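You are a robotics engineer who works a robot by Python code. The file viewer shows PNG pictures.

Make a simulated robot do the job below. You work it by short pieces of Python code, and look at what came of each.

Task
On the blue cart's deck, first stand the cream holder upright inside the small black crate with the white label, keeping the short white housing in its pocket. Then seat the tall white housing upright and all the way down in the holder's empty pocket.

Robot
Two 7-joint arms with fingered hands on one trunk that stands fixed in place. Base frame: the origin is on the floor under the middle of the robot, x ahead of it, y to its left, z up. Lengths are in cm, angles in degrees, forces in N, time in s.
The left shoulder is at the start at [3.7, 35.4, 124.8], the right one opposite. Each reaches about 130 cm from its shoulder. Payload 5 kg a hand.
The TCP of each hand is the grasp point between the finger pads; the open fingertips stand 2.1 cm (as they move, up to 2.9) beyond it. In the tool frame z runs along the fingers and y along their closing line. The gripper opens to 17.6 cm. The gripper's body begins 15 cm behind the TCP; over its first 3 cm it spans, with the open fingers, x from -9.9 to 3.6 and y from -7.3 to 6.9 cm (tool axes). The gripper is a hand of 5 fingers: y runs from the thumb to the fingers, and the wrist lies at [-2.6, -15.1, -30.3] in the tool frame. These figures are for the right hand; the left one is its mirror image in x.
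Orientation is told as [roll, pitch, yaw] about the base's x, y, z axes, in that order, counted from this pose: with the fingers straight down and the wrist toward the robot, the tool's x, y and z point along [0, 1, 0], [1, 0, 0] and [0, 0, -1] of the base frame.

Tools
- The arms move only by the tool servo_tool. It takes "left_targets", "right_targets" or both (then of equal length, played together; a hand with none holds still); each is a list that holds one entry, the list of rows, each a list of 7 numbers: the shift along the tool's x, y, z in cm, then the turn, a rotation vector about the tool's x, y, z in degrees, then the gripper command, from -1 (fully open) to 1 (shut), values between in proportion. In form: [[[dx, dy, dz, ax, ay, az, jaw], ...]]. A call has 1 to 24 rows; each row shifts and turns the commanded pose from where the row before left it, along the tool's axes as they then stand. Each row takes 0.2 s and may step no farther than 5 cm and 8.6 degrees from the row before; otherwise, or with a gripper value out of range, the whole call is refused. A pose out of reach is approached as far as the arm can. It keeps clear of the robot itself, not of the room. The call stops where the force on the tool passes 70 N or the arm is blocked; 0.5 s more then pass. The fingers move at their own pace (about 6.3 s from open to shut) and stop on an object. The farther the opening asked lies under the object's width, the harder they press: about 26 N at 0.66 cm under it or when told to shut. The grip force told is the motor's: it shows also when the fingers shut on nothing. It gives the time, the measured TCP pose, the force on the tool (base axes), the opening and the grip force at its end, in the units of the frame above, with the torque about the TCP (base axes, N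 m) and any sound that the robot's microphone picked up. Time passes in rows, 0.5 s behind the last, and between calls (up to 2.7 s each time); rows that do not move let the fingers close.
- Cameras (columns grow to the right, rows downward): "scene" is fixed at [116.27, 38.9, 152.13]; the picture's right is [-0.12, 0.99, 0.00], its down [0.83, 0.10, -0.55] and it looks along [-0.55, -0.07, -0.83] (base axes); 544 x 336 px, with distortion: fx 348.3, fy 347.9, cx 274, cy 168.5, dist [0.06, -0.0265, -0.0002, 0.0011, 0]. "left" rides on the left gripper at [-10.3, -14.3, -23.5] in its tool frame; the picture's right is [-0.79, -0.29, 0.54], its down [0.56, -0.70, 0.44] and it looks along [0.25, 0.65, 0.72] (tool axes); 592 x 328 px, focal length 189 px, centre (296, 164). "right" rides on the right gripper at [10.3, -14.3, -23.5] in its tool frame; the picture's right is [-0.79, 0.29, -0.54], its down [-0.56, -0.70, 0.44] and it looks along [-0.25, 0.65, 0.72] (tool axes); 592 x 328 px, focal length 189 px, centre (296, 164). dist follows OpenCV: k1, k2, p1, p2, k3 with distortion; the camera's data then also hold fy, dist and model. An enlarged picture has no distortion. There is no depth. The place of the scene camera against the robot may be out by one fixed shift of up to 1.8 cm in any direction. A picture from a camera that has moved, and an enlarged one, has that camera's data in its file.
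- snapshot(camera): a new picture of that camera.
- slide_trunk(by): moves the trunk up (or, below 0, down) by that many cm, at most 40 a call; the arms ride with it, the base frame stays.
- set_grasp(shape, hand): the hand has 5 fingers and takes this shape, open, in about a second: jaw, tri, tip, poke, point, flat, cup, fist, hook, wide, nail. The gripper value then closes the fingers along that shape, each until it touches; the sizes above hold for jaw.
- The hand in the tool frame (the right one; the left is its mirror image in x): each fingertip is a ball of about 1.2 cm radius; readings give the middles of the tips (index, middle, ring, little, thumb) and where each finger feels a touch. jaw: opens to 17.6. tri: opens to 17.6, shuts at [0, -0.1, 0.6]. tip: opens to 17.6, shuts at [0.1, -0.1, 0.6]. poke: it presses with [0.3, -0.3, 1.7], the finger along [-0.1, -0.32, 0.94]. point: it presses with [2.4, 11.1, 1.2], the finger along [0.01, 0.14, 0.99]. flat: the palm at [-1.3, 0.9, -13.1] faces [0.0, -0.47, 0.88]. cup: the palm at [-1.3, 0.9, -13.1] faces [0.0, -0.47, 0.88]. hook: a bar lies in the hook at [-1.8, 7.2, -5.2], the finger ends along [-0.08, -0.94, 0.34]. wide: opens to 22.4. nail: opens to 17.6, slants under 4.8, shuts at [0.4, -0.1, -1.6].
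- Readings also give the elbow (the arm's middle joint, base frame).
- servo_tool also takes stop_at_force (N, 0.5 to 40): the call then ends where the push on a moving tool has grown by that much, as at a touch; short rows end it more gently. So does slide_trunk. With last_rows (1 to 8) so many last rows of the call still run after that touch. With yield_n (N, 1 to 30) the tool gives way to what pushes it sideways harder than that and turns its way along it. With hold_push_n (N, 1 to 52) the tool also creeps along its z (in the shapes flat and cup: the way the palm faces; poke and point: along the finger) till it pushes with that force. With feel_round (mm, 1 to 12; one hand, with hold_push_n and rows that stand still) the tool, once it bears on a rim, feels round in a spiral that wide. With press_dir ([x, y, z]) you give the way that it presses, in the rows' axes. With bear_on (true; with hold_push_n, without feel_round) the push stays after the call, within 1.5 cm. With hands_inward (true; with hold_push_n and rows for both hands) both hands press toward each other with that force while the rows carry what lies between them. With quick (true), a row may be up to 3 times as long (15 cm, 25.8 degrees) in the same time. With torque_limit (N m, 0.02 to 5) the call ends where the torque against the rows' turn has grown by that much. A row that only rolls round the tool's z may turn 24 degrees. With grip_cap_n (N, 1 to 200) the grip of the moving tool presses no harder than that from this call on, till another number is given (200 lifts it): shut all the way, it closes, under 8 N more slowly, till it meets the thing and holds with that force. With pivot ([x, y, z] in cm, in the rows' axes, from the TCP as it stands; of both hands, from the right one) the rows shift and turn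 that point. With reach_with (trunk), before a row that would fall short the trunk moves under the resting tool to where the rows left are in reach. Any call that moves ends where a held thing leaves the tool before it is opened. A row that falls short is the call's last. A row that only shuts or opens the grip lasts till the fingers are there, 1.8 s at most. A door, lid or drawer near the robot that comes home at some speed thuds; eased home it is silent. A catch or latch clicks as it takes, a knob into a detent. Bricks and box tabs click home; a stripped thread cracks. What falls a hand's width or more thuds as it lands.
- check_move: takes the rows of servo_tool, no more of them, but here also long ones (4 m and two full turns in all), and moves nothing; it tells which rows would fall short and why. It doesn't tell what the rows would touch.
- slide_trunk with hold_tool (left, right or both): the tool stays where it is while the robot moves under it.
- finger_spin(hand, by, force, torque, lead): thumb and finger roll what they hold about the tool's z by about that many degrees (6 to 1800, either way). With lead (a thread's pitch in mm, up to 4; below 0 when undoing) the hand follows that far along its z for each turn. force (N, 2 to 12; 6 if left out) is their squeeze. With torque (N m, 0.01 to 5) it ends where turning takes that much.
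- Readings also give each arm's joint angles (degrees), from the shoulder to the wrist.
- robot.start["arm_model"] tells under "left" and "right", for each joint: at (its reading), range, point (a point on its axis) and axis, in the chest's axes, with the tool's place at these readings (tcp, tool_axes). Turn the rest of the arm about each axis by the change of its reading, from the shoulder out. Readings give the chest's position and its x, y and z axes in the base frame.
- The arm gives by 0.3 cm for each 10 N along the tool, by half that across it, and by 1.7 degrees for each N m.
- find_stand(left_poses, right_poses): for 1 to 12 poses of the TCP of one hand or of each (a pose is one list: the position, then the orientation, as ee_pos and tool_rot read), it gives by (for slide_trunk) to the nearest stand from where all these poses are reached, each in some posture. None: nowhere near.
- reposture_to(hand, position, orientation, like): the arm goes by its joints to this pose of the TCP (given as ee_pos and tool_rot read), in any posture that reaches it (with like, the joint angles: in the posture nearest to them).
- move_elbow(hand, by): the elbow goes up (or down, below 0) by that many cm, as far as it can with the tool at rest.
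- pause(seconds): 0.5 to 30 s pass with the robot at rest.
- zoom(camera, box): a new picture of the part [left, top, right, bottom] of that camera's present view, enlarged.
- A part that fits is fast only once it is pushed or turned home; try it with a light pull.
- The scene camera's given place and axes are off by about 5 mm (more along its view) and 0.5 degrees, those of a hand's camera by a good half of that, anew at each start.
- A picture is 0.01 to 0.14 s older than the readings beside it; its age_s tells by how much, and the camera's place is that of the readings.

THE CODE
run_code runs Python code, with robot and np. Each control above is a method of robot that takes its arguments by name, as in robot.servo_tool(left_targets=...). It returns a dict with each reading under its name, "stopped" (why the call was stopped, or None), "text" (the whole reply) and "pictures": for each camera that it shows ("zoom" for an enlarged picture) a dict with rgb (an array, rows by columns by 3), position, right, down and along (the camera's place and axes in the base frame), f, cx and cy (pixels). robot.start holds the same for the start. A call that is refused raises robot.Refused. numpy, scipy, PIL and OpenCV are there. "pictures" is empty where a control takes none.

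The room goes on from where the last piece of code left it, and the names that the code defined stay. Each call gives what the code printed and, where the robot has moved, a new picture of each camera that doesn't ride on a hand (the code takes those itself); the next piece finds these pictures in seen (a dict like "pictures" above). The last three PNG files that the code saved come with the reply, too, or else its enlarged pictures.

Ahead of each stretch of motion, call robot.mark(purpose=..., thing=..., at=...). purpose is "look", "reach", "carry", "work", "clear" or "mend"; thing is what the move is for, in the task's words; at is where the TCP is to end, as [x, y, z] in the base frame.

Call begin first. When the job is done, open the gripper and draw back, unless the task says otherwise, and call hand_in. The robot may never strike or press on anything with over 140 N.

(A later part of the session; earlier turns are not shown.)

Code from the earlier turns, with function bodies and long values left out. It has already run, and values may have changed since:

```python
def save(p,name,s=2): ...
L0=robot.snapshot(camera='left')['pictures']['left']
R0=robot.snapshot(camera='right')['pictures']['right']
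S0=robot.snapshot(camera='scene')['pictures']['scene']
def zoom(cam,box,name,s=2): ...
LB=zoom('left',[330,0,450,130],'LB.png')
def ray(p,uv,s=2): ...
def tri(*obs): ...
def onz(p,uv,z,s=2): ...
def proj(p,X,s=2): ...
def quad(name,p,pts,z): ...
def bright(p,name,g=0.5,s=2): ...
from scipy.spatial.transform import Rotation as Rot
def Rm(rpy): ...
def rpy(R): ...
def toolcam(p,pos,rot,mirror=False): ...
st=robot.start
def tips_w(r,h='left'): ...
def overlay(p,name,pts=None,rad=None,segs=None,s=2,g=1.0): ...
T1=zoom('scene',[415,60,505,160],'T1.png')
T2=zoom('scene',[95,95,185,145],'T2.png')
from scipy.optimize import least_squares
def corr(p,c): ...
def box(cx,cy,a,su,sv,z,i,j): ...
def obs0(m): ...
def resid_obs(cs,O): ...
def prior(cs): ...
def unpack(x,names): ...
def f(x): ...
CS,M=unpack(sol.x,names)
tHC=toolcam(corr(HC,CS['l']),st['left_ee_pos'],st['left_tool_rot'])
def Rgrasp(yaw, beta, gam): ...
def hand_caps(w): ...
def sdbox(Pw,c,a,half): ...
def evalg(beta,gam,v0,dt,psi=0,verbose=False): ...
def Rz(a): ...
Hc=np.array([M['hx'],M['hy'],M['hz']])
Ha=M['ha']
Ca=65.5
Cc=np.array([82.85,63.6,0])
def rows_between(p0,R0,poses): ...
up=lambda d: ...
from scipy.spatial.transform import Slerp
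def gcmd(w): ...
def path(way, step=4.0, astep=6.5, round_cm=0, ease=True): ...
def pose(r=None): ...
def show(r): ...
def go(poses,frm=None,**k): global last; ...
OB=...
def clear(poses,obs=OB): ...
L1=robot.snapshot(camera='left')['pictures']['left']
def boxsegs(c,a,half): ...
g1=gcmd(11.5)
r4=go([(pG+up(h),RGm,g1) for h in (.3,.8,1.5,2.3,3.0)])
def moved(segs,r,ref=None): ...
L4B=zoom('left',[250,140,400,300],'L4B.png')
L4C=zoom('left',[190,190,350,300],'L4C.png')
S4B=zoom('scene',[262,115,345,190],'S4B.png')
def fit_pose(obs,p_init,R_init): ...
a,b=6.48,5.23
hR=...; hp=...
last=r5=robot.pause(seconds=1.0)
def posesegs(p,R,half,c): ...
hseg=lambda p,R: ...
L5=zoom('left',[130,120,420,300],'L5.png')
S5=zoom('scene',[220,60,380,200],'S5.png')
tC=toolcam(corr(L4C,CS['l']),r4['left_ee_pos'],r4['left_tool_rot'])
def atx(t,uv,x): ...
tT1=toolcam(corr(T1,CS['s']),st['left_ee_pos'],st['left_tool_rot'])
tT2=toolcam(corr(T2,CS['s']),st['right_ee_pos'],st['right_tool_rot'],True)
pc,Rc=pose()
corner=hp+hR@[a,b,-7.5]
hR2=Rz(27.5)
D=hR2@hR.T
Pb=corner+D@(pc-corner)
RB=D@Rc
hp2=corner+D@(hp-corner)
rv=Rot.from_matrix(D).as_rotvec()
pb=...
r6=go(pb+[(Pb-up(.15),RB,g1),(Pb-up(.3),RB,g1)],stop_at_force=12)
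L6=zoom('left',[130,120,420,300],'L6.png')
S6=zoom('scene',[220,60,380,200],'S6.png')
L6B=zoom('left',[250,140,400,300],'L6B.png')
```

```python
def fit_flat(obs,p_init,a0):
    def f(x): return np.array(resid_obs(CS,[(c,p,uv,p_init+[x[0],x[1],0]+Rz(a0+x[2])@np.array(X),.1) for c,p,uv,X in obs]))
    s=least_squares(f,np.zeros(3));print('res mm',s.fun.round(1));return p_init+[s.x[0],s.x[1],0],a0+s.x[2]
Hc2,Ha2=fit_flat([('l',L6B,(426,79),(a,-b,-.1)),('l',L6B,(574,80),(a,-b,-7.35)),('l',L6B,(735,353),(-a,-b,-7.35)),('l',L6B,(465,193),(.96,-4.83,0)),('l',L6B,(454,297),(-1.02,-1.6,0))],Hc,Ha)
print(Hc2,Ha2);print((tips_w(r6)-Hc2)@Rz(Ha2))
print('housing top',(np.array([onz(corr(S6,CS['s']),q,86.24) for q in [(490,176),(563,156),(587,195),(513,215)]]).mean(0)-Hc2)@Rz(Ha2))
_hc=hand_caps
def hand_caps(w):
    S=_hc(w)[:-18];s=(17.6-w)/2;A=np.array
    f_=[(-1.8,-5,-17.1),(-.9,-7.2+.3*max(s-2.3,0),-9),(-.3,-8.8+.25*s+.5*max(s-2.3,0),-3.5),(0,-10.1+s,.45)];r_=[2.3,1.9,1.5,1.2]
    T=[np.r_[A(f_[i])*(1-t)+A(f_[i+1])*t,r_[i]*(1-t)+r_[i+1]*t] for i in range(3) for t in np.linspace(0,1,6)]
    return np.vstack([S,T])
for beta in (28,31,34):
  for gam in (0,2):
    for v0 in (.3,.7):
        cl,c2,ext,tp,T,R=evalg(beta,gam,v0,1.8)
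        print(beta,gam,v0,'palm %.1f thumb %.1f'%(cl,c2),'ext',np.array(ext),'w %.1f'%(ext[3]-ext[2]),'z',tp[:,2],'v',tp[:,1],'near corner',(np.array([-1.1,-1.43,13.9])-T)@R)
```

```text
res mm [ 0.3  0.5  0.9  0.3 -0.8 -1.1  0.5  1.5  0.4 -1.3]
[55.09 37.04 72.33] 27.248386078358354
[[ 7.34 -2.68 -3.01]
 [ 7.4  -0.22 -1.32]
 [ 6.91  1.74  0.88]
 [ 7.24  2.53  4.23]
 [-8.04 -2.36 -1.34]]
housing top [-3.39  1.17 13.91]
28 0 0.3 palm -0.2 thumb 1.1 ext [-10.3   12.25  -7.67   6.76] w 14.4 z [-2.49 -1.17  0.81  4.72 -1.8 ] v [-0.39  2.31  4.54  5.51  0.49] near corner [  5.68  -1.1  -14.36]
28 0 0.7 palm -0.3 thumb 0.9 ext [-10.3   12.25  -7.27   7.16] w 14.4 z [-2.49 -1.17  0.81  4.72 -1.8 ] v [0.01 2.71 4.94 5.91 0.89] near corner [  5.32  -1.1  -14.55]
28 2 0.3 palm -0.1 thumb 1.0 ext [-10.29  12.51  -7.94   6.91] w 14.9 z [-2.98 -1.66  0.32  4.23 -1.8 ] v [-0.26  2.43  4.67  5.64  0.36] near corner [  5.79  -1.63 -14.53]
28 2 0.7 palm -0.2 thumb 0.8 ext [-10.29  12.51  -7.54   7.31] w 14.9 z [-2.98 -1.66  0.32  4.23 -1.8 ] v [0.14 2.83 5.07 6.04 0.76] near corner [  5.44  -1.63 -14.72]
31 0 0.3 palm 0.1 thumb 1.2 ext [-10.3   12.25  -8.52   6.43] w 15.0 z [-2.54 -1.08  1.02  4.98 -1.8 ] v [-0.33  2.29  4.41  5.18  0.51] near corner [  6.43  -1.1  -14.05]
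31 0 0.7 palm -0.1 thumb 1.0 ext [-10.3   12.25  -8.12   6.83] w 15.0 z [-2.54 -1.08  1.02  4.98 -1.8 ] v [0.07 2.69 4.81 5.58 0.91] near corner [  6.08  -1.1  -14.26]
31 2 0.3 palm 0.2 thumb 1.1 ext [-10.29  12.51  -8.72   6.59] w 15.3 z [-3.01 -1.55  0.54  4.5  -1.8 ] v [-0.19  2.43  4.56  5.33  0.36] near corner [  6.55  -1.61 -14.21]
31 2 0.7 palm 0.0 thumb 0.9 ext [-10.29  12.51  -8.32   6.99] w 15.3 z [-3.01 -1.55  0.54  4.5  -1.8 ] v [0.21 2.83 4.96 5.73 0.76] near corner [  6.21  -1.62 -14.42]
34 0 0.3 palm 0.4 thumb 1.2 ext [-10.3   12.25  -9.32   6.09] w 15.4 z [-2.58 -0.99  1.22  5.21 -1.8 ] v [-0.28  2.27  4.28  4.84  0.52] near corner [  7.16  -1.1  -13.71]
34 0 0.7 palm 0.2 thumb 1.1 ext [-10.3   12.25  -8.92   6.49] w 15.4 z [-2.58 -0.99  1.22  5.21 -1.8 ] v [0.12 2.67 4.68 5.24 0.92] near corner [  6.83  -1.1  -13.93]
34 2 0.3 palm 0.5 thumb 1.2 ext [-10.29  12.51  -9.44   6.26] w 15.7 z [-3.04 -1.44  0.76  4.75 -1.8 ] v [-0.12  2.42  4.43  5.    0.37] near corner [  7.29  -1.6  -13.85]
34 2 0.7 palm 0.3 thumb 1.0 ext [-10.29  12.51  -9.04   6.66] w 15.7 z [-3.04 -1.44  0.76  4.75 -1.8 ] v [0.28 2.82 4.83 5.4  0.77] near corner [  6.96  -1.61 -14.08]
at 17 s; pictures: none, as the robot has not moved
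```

```python
cl,c2,ext,tp,Tg2,Rg2=evalg(31,1.5,.4,1.7)
cur=(pose()[0]-Hc2)@Rz(Ha2);print(cur,Tg2)
Tg2[0]=cur[0]
Pg2=Hc2+Rz(Ha2)@Tg2;RG2=Rz(Ha2)@Rg2;print(Pg2,rpy(RG2))
robot.mark(purpose='mend',thing='cream holder',at=[float(v) for v in Pg2])
g2=gcmd(15)
last=robot.servo_tool(left_targets=[[[0,0,0,0,0,0,g2]]])
r7=go(path([(*pose(),g2),(Pg2,RG2,g2)],step=.8,astep=2),stop_at_force=4)
if not r7['stopped']:
    last=r7=robot.servo_tool(left_targets=[[[0,0,0,0,0,0,g1]]*3]);show(r7)
print((tips_w(r7)-Hc2)@Rz(Ha2))
L7=zoom('left',[130,120,420,300],'L7.png');overlay(corr(L7,CS['l']),'L7.png',None,1.2,hseg(Hc2,Rz(Ha2)),g=.7)
S7=zoom('scene',[220,60,380,200],'S7.png');overlay(corr(S7,CS['s']),'S7.png',None,1.2,hseg(Hc2,Rz(Ha2)))
L7B=zoom('left',[250,140,400,300],'L7B.png');bright(L7B,'L7B.png',.8)
```

```text
[-0.34 -2.41 -1.41] [ 0.01  0.4  -1.54]
[54.6  37.24 70.8 ] [31.01  1.29 28.02]
time_s: 19.5
left_ee_pos: [54.7, 37.19, 70.62]
left_tool_rot: [30.9, 1.1, 28.1]
left_wrist_force: [0.4, -0.3, -0.4]
left_wrist_torque: [-0.03, 0.0, -0.02]
left_grip_width: 14.96
left_gripper_force: 0.1
left_shape: jaw
left_fingertips: [[-1.01, 8.69, 0.67], [1.95, 8.76, 0.71], [4.82, 8.81, 0.01], [7.56, 8.95, -2.82], [0.01, -8.92, 0.48]]
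left_joint angles: [90.3, 32.9, -120.9, 122.5, 51.5, -107.7, 114.2]
left_elbow: [46.95, 60.08, 120.33]
left joints allow a turn about the tool's z of: [270.0, -70.0]
trunk travel left (down, up): [-40.6, 39.5]
chest position: [3.62, 0.05, 124.76]
time_s: 20.9
left_ee_pos: [54.67, 37.21, 70.7]
left_tool_rot: [31.0, 1.4, 28.2]
left_wrist_force: [0.3, -0.3, -0.5]
left_mean force: [0.04, -0.18, -0.22]
left_wrist_torque: [0.01, 0.14, -0.01]
left_grip_width: 13.02
left_gripper_force: 25.6
left_shape: jaw
left_fingertips: [[-1.05, 7.74, 0.62], [1.94, 7.64, 0.71], [4.81, 7.18, 0.03], [7.37, 7.41, -2.15], [0.05, -7.83, 0.6]]
left_touch: [[-1.13, 6.76, 0.77], [1.89, 6.77, 0.6], [4.23, 6.69, 0.81], -, [-0.01, -6.79, 0.61]]
left_joint angles: [90.2, 32.8, -120.8, 122.3, 51.8, -107.8, 114.0]
left_elbow: [47.09, 60.0, 119.94]
left joints allow a turn about the tool's z of: [270.0, -70.0]
trunk travel left (down, up): [-40.6, 39.5]
chest position: [3.64, 0.03, 124.76]
[[ 7.43 -0.11 -2.89]
 [ 7.32  2.5  -1.43]
 [ 6.87  4.6   0.64]
 [ 7.16  5.68  3.82]
 [-8.14  0.57 -1.93]]
at 21 s; pictures: scene, L7.png, S7.png, L7B.png
```

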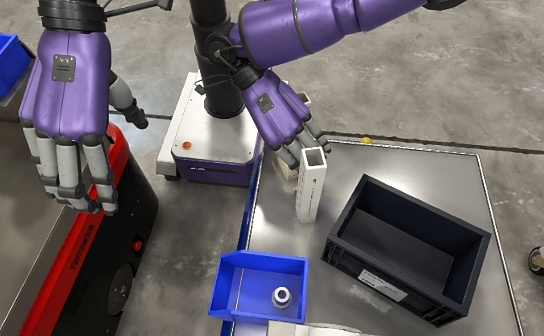

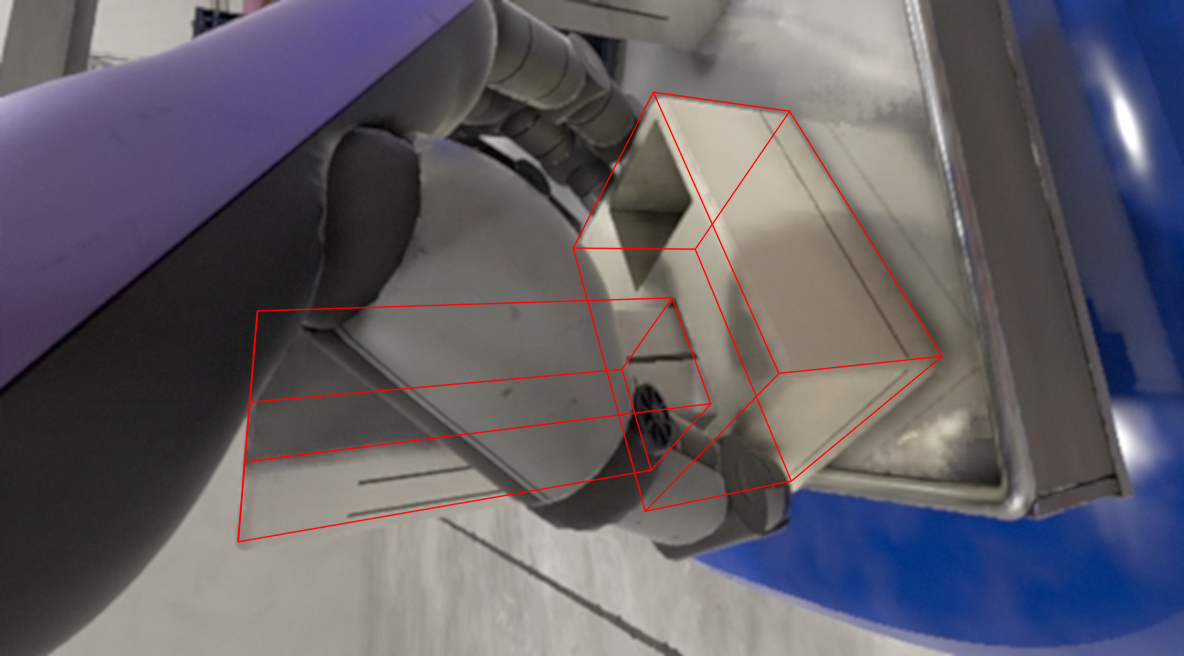

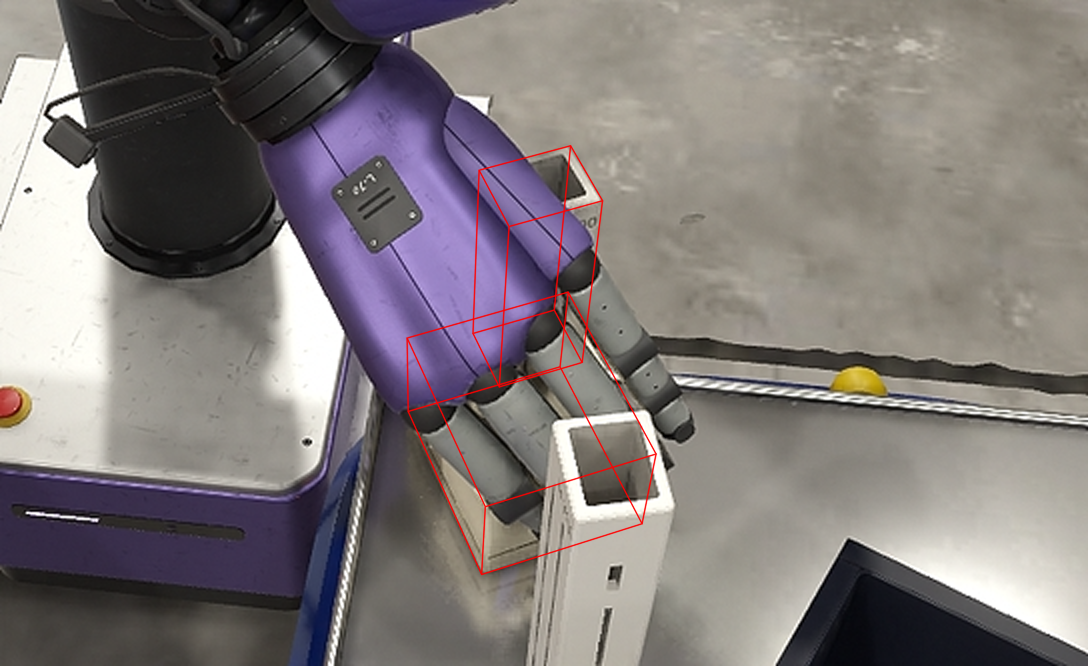

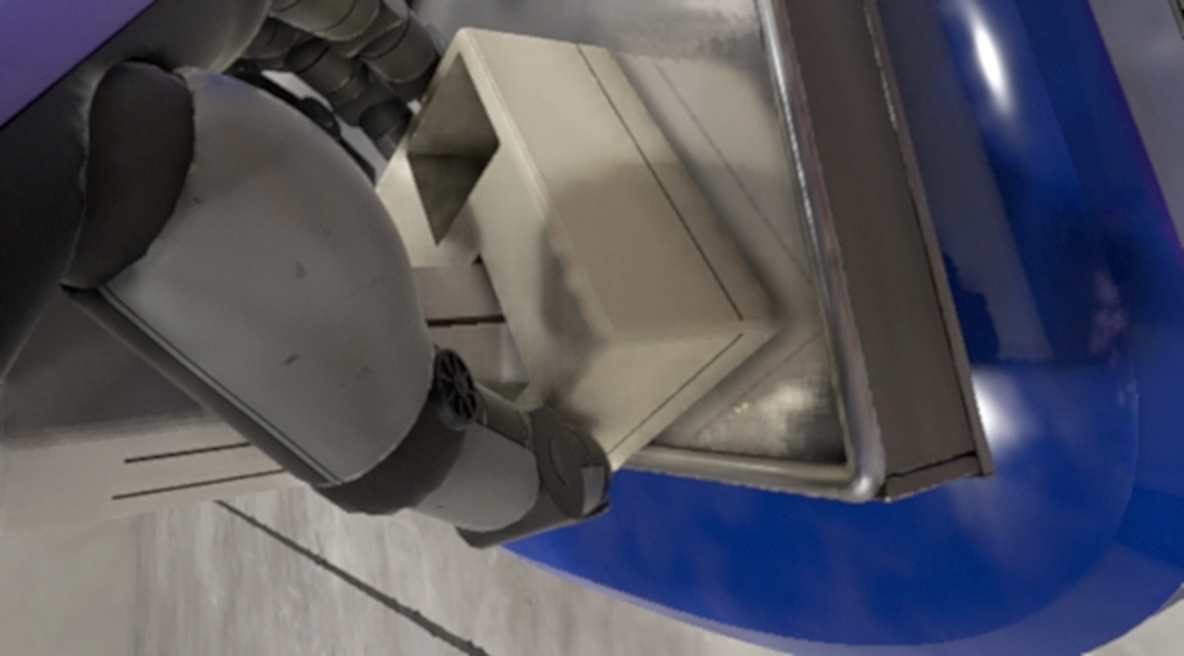

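```python
Hp=Cc+Rz(Ca)@np.array([-.8,.9,0])+[0,0,M['hz']+.4]
pG,RGm=pose();Tg2=(pG-Hc2)@Rz(Ha2);Rg2=Rz(-Ha2)@RGm
Pp=Hp+Rz(Ca)@Tg2;RP=Rz(Ca)@Rg2
robot.mark(purpose='carry',thing='cream holder',at=[float(v) for v in Pp])
r8=go([(pG+up(h),RGm,g1) for h in (.2,.5,.9,1.3,1.6,1.6,1.6)])
def held(r=None):
    p,R=pose(r);D=R@RGm.T;return p+D@(Hc2-pG),D@Rz(Ha2)
L8=zoom('left',[130,120,420,300],'L8.png');overlay(corr(L8,CS['l']),'L8.png',None,1.2,hseg(*held()),g=.7)
S8=zoom('scene',[220,60,380,200],'S8.png');overlay(corr(S8,CS['s']),'S8.png',None,1.2,hseg(*held()))
L8B=zoom('left',[250,140,400,300],'L8B.png');bright(L8B,'L8B.png',.8)
```

```text
time_s: 22.5
left_ee_pos: [54.82, 37.09, 72.29]
left_tool_rot: [31.0, 1.1, 28.2]
left_wrist_force: [0.2, -0.6, -4.1]
left_mean force: [-0.59, 0.2, -4.44]
left_wrist_torque: [0.02, -0.05, -0.03]
left_grip_width: 13.03
left_gripper_force: 26.2
left_shape: jaw
left_fingertips: [[-1.14, 7.72, 0.77], [1.94, 7.64, 0.71], [4.8, 6.97, -0.09], [7.32, 7.55, -2.22], [-0.1, -7.8, 0.56]]
left_touch: [[-1.11, 6.82, 0.66], [1.86, 6.67, 0.73], [4.28, 6.68, 0.89], -, [-0.18, -6.8, 0.57]]
left_joint angles: [91.6, 33.1, -120.6, 123.5, 52.9, -108.4, 114.2]
left_elbow: [47.06, 60.03, 121.0]
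left joints allow a turn about the tool's z of: [270.0, -70.0]
trunk travel left (down, up): [-40.6, 39.5]
chest position: [3.65, 0.02, 124.76]
at 22 s; pictures: scene, L8.png, S8.png, L8B.png
```

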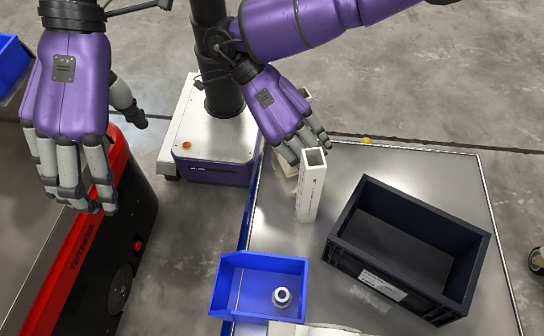

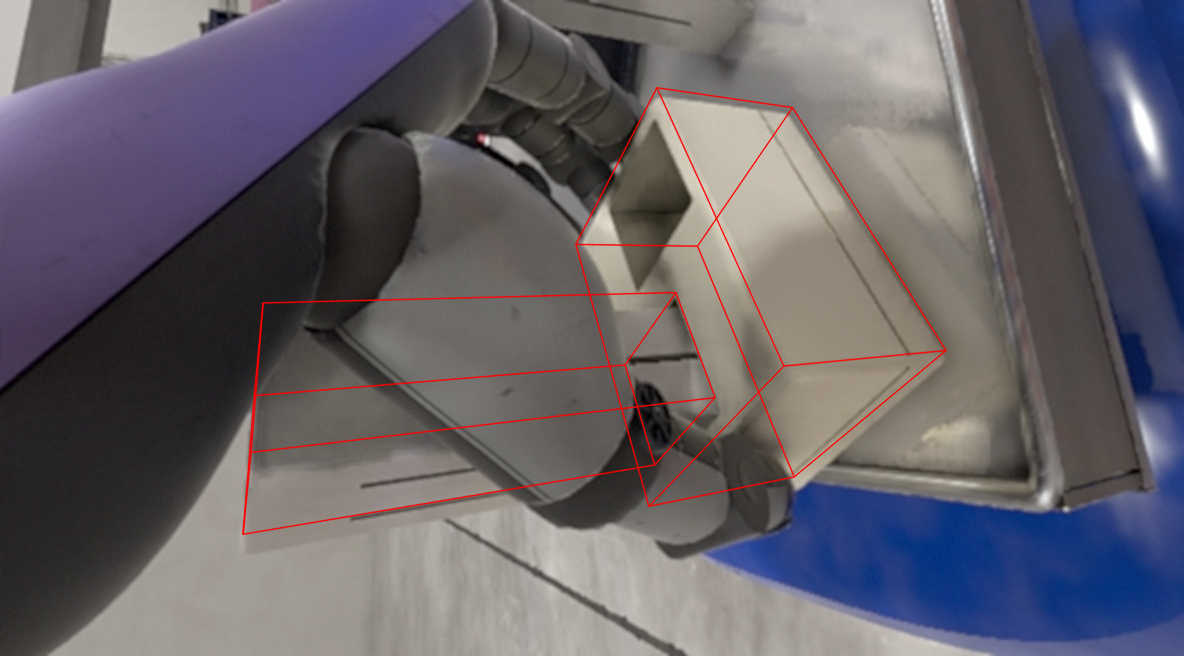

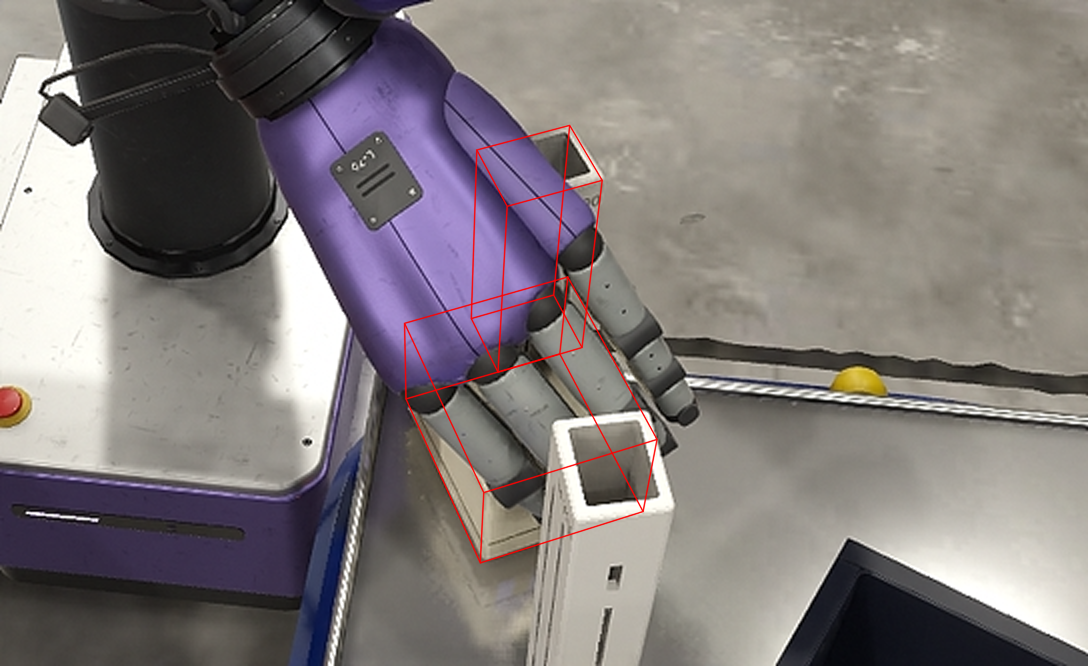

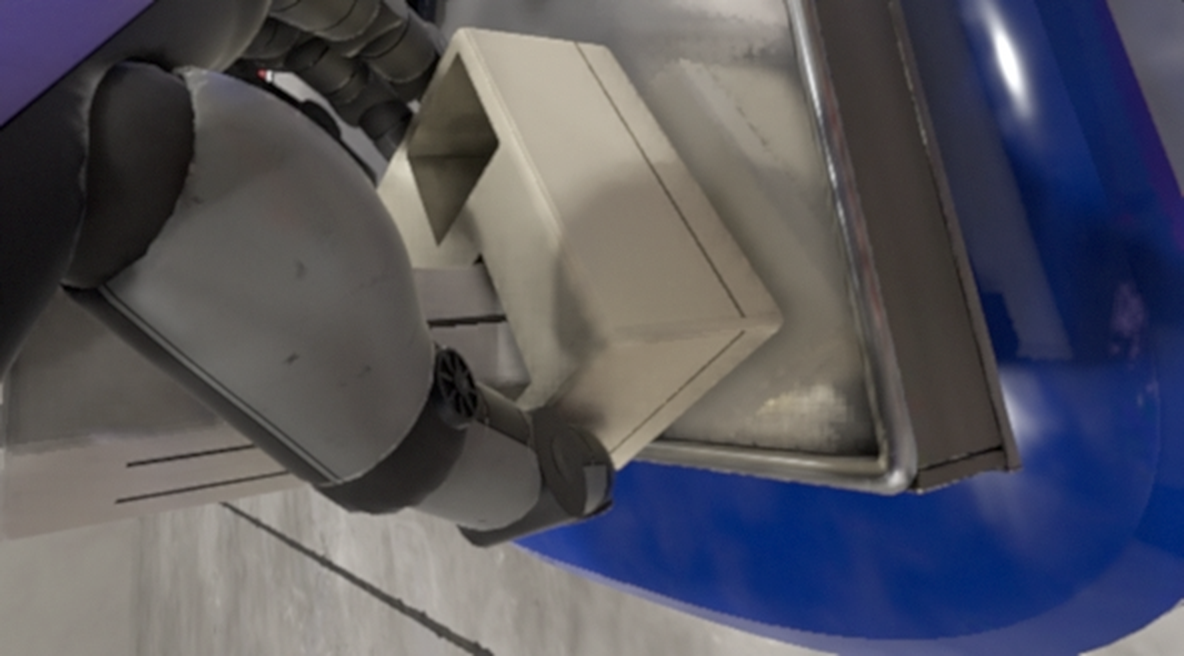

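```python
cS0,cR0,cL0,cL1=corr(S0,CS['s']),corr(R0,CS['r']),corr(L0,CS['l']),corr(L1,CS['l'])
print('blue bin corner',tri((cS0,(618,517)),(cR0,(213,198)),(cL1,(612,80))))
print('grey box top corner',tri((cR0,(375,152)),(corr(LB,CS['l']),(387,82)),(cS0,(537,643))))
print('vent top',tri((cR0,(245,85)),(corr(LB,CS['l']),(262,255))))
def smooth_path(way,n=24,round_cm=4,ramp=5):
    fine=path(way,step=.25,astep=.45,round_cm=round_cm,ease=False);fine=[way[0]]+fine
    wt=np.ones(n);r_=np.sin(np.linspace(0,np.pi/2,ramp+2)[1:-1])**1.5;wt[:ramp]=r_;wt[-ramp:]=r_[::-1]
    idx=np.round(np.cumsum(wt)/wt.sum()*(len(fine)-1)).astype(int);return [fine[i] for i in idx]
Ry=lambda a_:Rz(a_)@Rg2
pcar=smooth_path([(*pose(),g1),(np.array([54,41.5,80.]),Ry(29),g1),(np.array([58,54,88.5]),Ry(41),g1),(np.array([69.5,61,89.5]),Ry(55),g1),(Pp+up(17.5),RP,g1)])
OB2={'tall':OB['tall'],'crate':(np.array([82.88,63.6,72.2]),Ca,np.array([14.85,9.95,7.35]))}
print(clear(pcar,OB2))
G=np.array([[u,v,z] for u in np.linspace(-6.6,6.9,6) for v in np.linspace(-5.35,5.35,5) for z in(-7.5,0)])
for k,o in OB2.items(): print(k,np.array([sdbox((G-Tg2)@Rg2@R.T+p,*o).min() for p,R,g in pcar]).round(1))
rows=np.array(rows_between(*pose(),pcar));print(np.linalg.norm(rows[:,:3],axis=1),np.linalg.norm(rows[:,3:6],axis=1))
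print(robot.check_move(left_targets=[rows.tolist()])['text'])
print(robot.check_move(left_targets=[rows_between(*pose(),pcar[3::4]+[(Pp,RP,g1)])])['text'])
print(Pp,'wrist',Pp+RP@[2.6,-15.1,-30.3],'cam',Pp+RP@[-10.3,-14.3,-23.5])
```

```text
blue bin corner (array([90.79, 40.04, 81.2 ]), [2.41, 3.37, 3.88])
grey box top corner (array([104.01,  35.67,  80.81]), [0.12, 0.1, 0.08])
vent top (array([100.05,  47.74,  80.5 ]), [0.72, 0.72])
{'tall': array([ 4.4,  4.4,  4.3,  4.3,  4.5,  4.8,  4.9,  4.3,  4.4,  5.5,  7. ,  8.7,  8.9,  8.2,  7.7,  7.7,  8. ,  8. ,  8.1,  8.6,  9.3, 10. , 10.5, 10.6]), 'crate': array([11.5, 11.1, 10.6, 10. ,  9.1,  8.1,  7.4,  6.6,  5.8,  5.8,  6.4,  7. ,  7.3,  7.2,  7.2,  7.2,  7.2,  7.2,  7.1,  6.9,  6.8,  6.6,  6.6,  6.5])}
tall [ 8.   7.9  7.8  7.6  7.3  6.6  6.   6.1  6.9  8.3  9.3  9.8  9.9  9.3  8.5  8.4  8.7  8.8  9.2 10.3 11.6 12.6 13.2 13.4]
crate [12.7 12.4 12.  11.5 10.8 10.   8.8  7.2  5.7  3.8  2.6  2.4  3.1  3.4  3.6  3.8  3.8  3.8  3.7  3.5  3.4  3.3  3.2  3.2]
[0.25 0.99 1.48 1.96 2.42 2.39 2.4  2.69 2.46 2.43 2.35 2.28 2.53 2.38 2.44 2.45 2.69 2.44 2.46 2.48 1.99 1.49 1.   0.25] [0.05 0.2  0.3  0.4  0.5  0.94 1.91 2.1  1.91 1.91 1.91 2.   2.84 2.58 2.58 2.58 2.84 2.21 2.18 2.18 1.74 1.31 0.87 0.22]
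every row is in reach
left fingertips at the last pose, as now bent (base frame): [[84.8, 69.9, 87.3], [82.4, 71.0, 88.9], [80.2, 71.2, 91.0], [79.4, 72.2, 94.2], [77.8, 56.1, 88.3]]
every row is in reach
left fingertips at the last pose, as now bent (base frame): [[84.8, 69.9, 69.8], [82.4, 71.0, 71.3], [80.2, 71.3, 73.4], [79.5, 72.2, 76.7], [77.8, 56.1, 70.8]]
[81.26 63.12 71.1 ] wrist [87.76 44.55 98.77] cam [94.89 41.99 86.28]
at 22 s; pictures: scene
```

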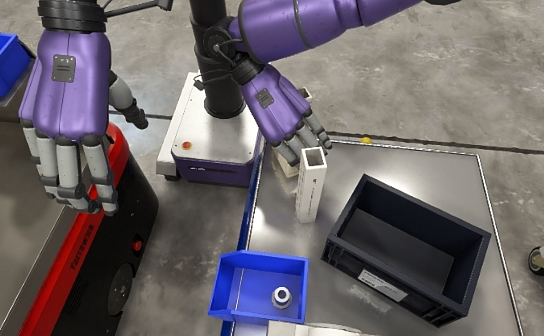

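```python
print('blue bin corner',tri((cS0,(618,517)),(cR0,(213,198))))
r9=go(pcar)
def crate_segs(): return boxsegs(np.array([82.85,63.6,72.4]),Ca,np.array([13.4,8.38,7.13]))
L9=robot.snapshot(camera='left')['pictures']['left'];overlay(corr(L9,CS['l']),'L9.png',None,1.2,hseg(*held())+crate_segs(),g=.7)
S9=zoom('scene',[280,80,520,336],'S9.png');overlay(corr(S9,CS['s']),'S9.png',tips_w(r9),1.2,hseg(*held())+crate_segs())
L9B=zoom('left',[250,140,400,300],'L9B.png');bright(L9B,'L9B.png',.8)
```

```text
blue bin corner (array([89.64, 42.58, 76.24]), [0.11, 0.11])
time_s: 27.7
left_ee_pos: [81.13, 63.0, 88.6]
left_tool_rot: [31.1, 1.2, 66.1]
left_wrist_force: [-0.7, -0.1, -5.0]
left_wrist_torque: [0.15, -0.11, -0.03]
left_grip_width: 13.07
left_gripper_force: 25.7
left_shape: jaw
left_fingertips: [[-1.14, 7.72, 0.77], [1.94, 7.64, 0.71], [4.76, 7.11, -0.06], [7.32, 7.55, -2.22], [-0.04, -7.8, 0.6]]
left_touch: [[-1.13, 6.68, 0.66], [1.93, 6.63, 0.75], [4.24, 6.7, 0.95], -, [-0.04, -6.72, 0.56]]
left_joint angles: [102.1, 37.4, -114.2, 69.8, 68.5, -104.7, 85.0]
left_elbow: [45.3, 62.9, 129.05]
left joints allow a turn about the tool's z of: [130.0, -40.0]
trunk travel left (down, up): [-40.6, 39.5]
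chest position: [3.65, 0.09, 124.77]
at 28 s; pictures: scene, L9.png, S9.png, L9B.png
```

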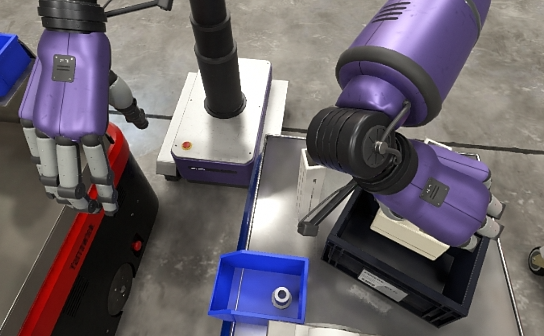

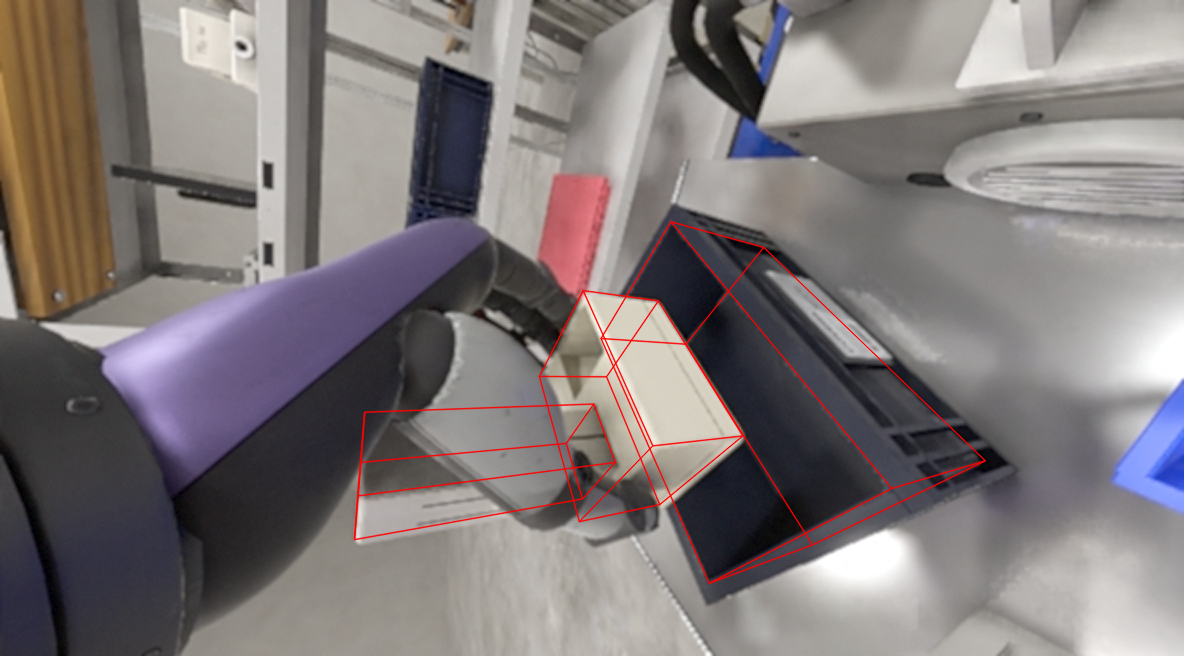

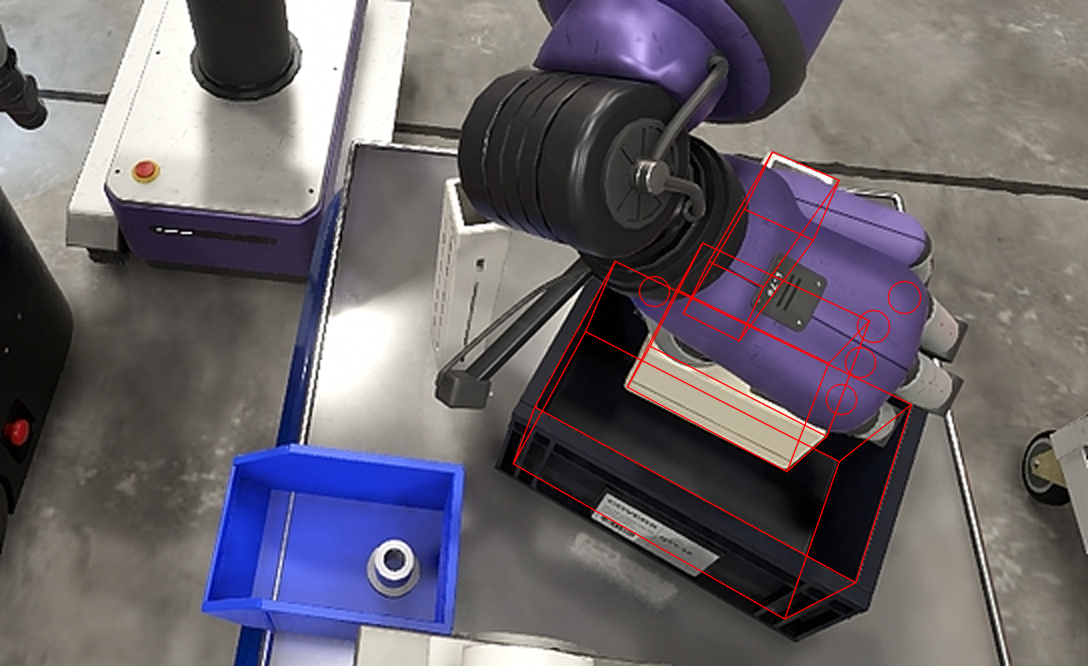

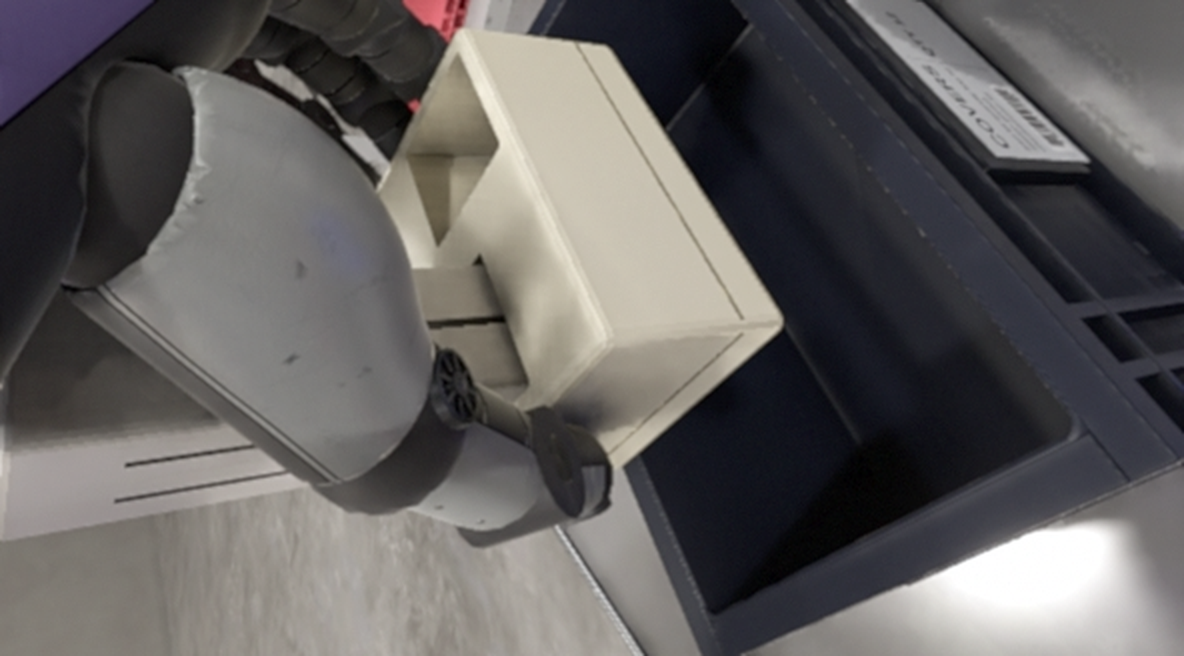

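```python
Hp=Cc+Rz(Ca)@np.array([-.8,.8,0])+[0,0,M['hz']+.4];Pp=Hp+Rz(Ca)@Tg2
r10=go(smooth_path([(*pose(),g1),(Pp+up(4),RP,g1)],n=10,round_cm=0,ramp=3))
if not r10['stopped'] and np.linalg.norm(pose()[0]-Pp-up(4))<.5 and r10['left_elbow'][2]>112:
    r10=go(path([(*pose(),g1),(Pp-up(.8),RP,g1)],step=.3,ease=False),stop_at_force=5)
L10=zoom('left',[180,90,480,328],'L10.png');overlay(corr(L10,CS['l']),'L10.png',None,1.2,hseg(*held())+crate_segs(),g=.6)
S10=zoom('scene',[280,130,520,336],'S10.png');overlay(corr(S10,CS['s']),'S10.png',None,1.2,hseg(*held())+crate_segs(),g=.7)
print(held()[0])
```

```text
time_s: 30.3
left_ee_pos: [81.44, 63.16, 75.26]
left_tool_rot: [30.9, 1.5, 66.5]
left_wrist_force: [-0.5, 0.3, -4.8]
left_wrist_torque: [0.04, -0.05, 0.01]
left_grip_width: 13.08
left_gripper_force: 25.8
left_shape: jaw
left_fingertips: [[-1.14, 7.72, 0.77], [1.94, 7.64, 0.71], [4.82, 7.02, -0.04], [7.32, 7.55, -2.22], [-0.04, -7.8, 0.6]]
left_touch: [[-1.08, 6.73, 0.77], [1.9, 6.74, 0.72], [4.31, 6.69, 0.9], -, [-0.04, -6.89, 0.63]]
left_joint angles: [92.4, 34.1, -115.4, 63.0, 66.8, -96.5, 88.3]
left_elbow: [46.62, 60.67, 122.2]
left joints allow a turn about the tool's z of: [120.0, -30.0]
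trunk travel left (down, up): [-40.6, 39.5]
chest position: [3.5, 0.02, 124.78]
time_s: 34.0
left_ee_pos: [81.44, 63.13, 71.29]
left_tool_rot: [31.0, 1.4, 66.5]
left_wrist_force: [0.7, 0.0, -3.1]
left_wrist_torque: [0.16, 0.02, -0.03]
left_grip_width: 13.07
left_gripper_force: 25.8
left_shape: jaw
left_fingertips: [[-1.14, 7.72, 0.77], [1.94, 7.64, 0.71], [4.82, 7.02, -0.04], [7.32, 7.55, -2.22], [0.15, -7.83, 0.59]]
left_touch: [[-1.09, 6.68, 0.72], [1.82, 6.79, 0.68], [4.31, 6.73, 0.95], -, [0.06, -6.79, 0.64]]
left_joint angles: [89.0, 32.7, -114.7, 60.3, 65.5, -94.7, 88.8]
left_elbow: [47.11, 59.4, 119.6]
left joints allow a turn about the tool's z of: [120.0, -30.0]
trunk travel left (down, up): [-40.7, 39.4]
chest position: [3.51, 0.02, 124.78]
stopped in row 16 (left hand): the force on the tool changed by as much as was asked; the commanded pose now lies on the row's line, as far along as the tool got
[81.87 63.25 72.92]
at 34 s; pictures: scene, L10.png, S10.png
```

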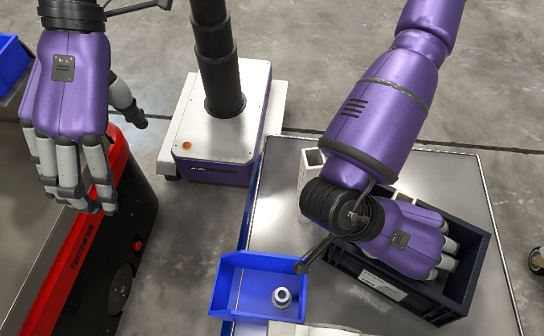

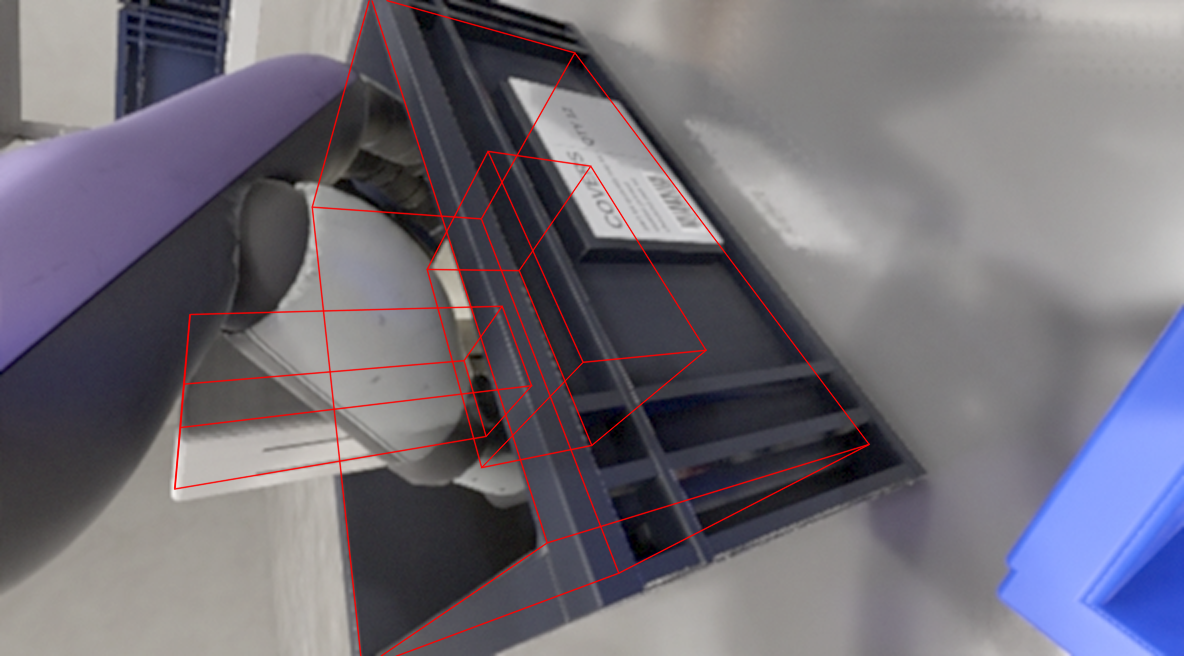

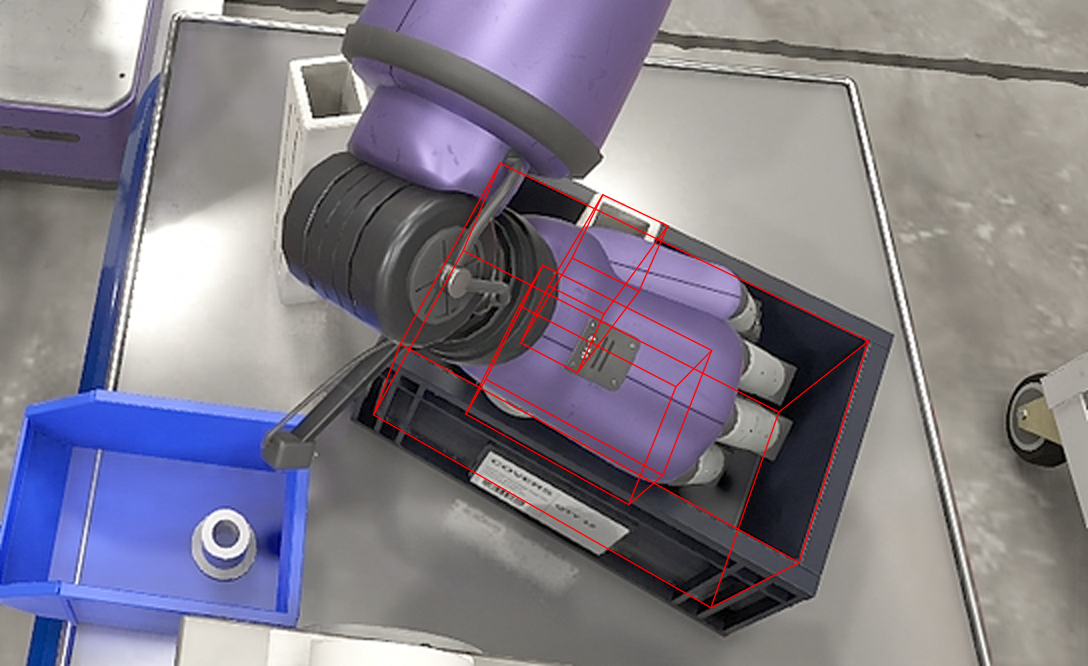

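```python
Hc3=held()[0]-up(.1)
pk=Hc3+Rz(Ca)@[3.36,-1.93,0];print('pocket',pk)
Ta=M['ta'];RT=Rm([0,0,Ta]);PT=np.array([M['tx'],M['ty'],M['deck']+27-3.3])+RT@[-.35,0,0]
RI=Rm([0,0,Ca-90]);PI=pk+up(-6.1+27-3.3)+RI@[-.35,0,0]
print(PT,PI)
for P_,R_ in [(PT,RT),(PT+up(17),RT),(PI+up(16),RI),(PI,RI)]: print(robot.find_stand(left_poses=[[float(v) for v in list(P_)+list(rpy(R_))]])['text'])
pc,Rc=pose()
print(robot.check_move(left_targets=[rows_between(pc,Rc,[(pc+up(18),Rc,0),(PT+up(10),RT,0),(PT,RT,0),(PT+up(17),RT,0),(PI+up(15),RI,0),(PI,RI,0),(PI+up(12),RI,0)])])['text'])
```

```text
pocket [85.02 65.51 72.82]
[73.38 41.04 88.54] [84.88 65.19 90.42]
by: 0.0
by: 0.0
by: 0.0
by: -10.0
every row is in reach
left fingertips at the last pose, as now bent (base frame): [[91.3, 60.9, 101.7], [92.6, 63.7, 101.7], [93.1, 66.6, 102.4], [94.7, 68.7, 104.6], [77.7, 68.4, 101.8]]
at 34 s; pictures: scene
```

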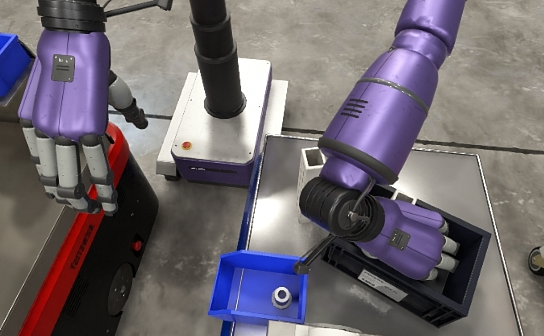

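```python
g3=gcmd(15.4);g4=gcmd(9)
pc,Rc=pose()
sl=Slerp([0,1],Rot.from_matrix([Rc,RT]))
pr=smooth_path([(pc,Rc,g3),(pc+up(15),Rc,g3),(pc+up(22),sl(.06).as_matrix(),gcmd(14.5)),(np.array([77.5,52,98.]),sl(.6).as_matrix(),g4),(PT+up(7.5),RT,g4)],n=20,round_cm=2.5,ramp=3)
OB3={'tall':OB['tall'],'short':(Hc3+Rz(Ca)@[-3.5,1.27,6.95],Ca,np.array([2.3,2.7,6.95]))}
cc=clear(pr,OB3);print(cc)
rows=np.array(rows_between(pc,Rc,pr));print(np.linalg.norm(rows[:,:3],axis=1),np.linalg.norm(rows[:,3:6],axis=1))
ck=robot.check_move(left_targets=[rows.tolist()])['text'];print(ck)
assert cc['tall'].min()>1.5 and cc['short'].min()>.5 and 'every row' in ck
robot.mark(purpose='clear',thing='cream holder',at=[float(v) for v in pc])
last=robot.servo_tool(left_targets=[[[0,0,0,0,0,0,g3]]]);show(last)
assert last['left_grip_width']>14.8
robot.mark(purpose='reach',thing='tall white housing',at=[float(v) for v in PT])
r11=go(pr)
L11=robot.snapshot(camera='left')['pictures']['left'];overlay(corr(L11,CS['l']),'L11.png',tips_w(r11),1.2,hseg(Hc3,Rz(Ca))+boxsegs(*OB['tall']),g=.8)
S11=zoom('scene',[360,185,450,270],'S11.png')
S11B=zoom('scene',[270,100,370,230],'S11B.png');overlay(corr(S11B,CS['s']),'S11B.png',tips_w(r11),1.2,boxsegs(*OB['tall']))
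```

```text
{'tall': array([7.6, 8.6, 9.7, 9.8, 9.8, 9.8, 9.8, 9.8, 9.5, 8.8, 8. , 7.4, 7. , 6.5, 5.7, 4.5, 3.6, 3.4, 3.5, 3.4]), 'short': array([ 1.2,  1.2,  1.2,  1.2,  1.3,  1.8,  2.7,  4.6,  6.5,  7. ,  6.4,  6.9,  7.8,  8.7,  9.2,  9.8, 10.5, 11.6, 12.5, 12.9])}
[0.75 1.75 2.75 2.99 2.99 2.99 3.22 2.73 2.15 2.04 2.13 2.14 2.15 2.36 2.37 2.62 2.7  2.48 1.58 0.68] [0.   0.   0.   0.   0.   0.   1.25 1.52 3.41 5.39 5.39 5.39 5.39 5.84 5.39 5.39 5.39 4.94 3.14 1.35]
every row is in reach
left fingertips at the last pose, as now bent (base frame): [[81.0, 41.9, 95.4], [80.2, 44.8, 95.4], [78.8, 47.4, 96.1], [78.6, 50.1, 98.3], [65.8, 39.1, 95.4]]
time_s: 35.1
left_ee_pos: [81.43, 63.08, 71.19]
left_tool_rot: [31.0, 1.4, 66.5]
left_wrist_force: [-0.4, 0.7, -0.1]
left_mean force: [-0.18, -0.03, -0.97]
left_wrist_torque: [0.04, -0.03, 0.0]
left_grip_width: 15.47
left_gripper_force: 0.1
left_shape: jaw
left_fingertips: [[-1.09, 8.96, 0.73], [1.99, 8.85, 0.63], [4.81, 8.96, -0.03], [7.51, 8.64, -2.67], [-0.01, -9.1, 0.47]]
left_joint angles: [88.9, 32.6, -114.7, 60.1, 65.5, -94.7, 88.6]
left_elbow: [47.18, 59.21, 119.45]
left joints allow a turn about the tool's z of: [120.0, -30.0]
trunk travel left (down, up): [-40.7, 39.4]
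chest position: [3.49, 0.01, 124.78]
time_s: 39.6
left_ee_pos: [73.14, 41.05, 96.22]
left_tool_rot: [0.3, 0.0, 15.0]
left_wrist_force: [-1.1, -0.6, 0.0]
left_wrist_torque: [0.11, 0.03, -0.04]
left_grip_width: 8.98
left_gripper_force: 0.1
left_shape: jaw
left_fingertips: [[-1.06, 5.75, 0.68], [1.86, 5.67, 0.62], [4.79, 5.91, -0.01], [7.44, 6.21, -2.12], [-0.01, -5.93, 0.56]]
left_joint angles: [108.5, 61.2, -104.1, 122.3, 57.9, -77.2, 80.9]
left_elbow: [30.29, 77.39, 130.83]
left joints allow a turn about the tool's z of: [230.0, -110.0]
trunk travel left (down, up): [-40.7, 39.4]
chest position: [3.47, -0.01, 124.82]
at 40 s; pictures: scene, L11.png, S11.png, S11B.png
```

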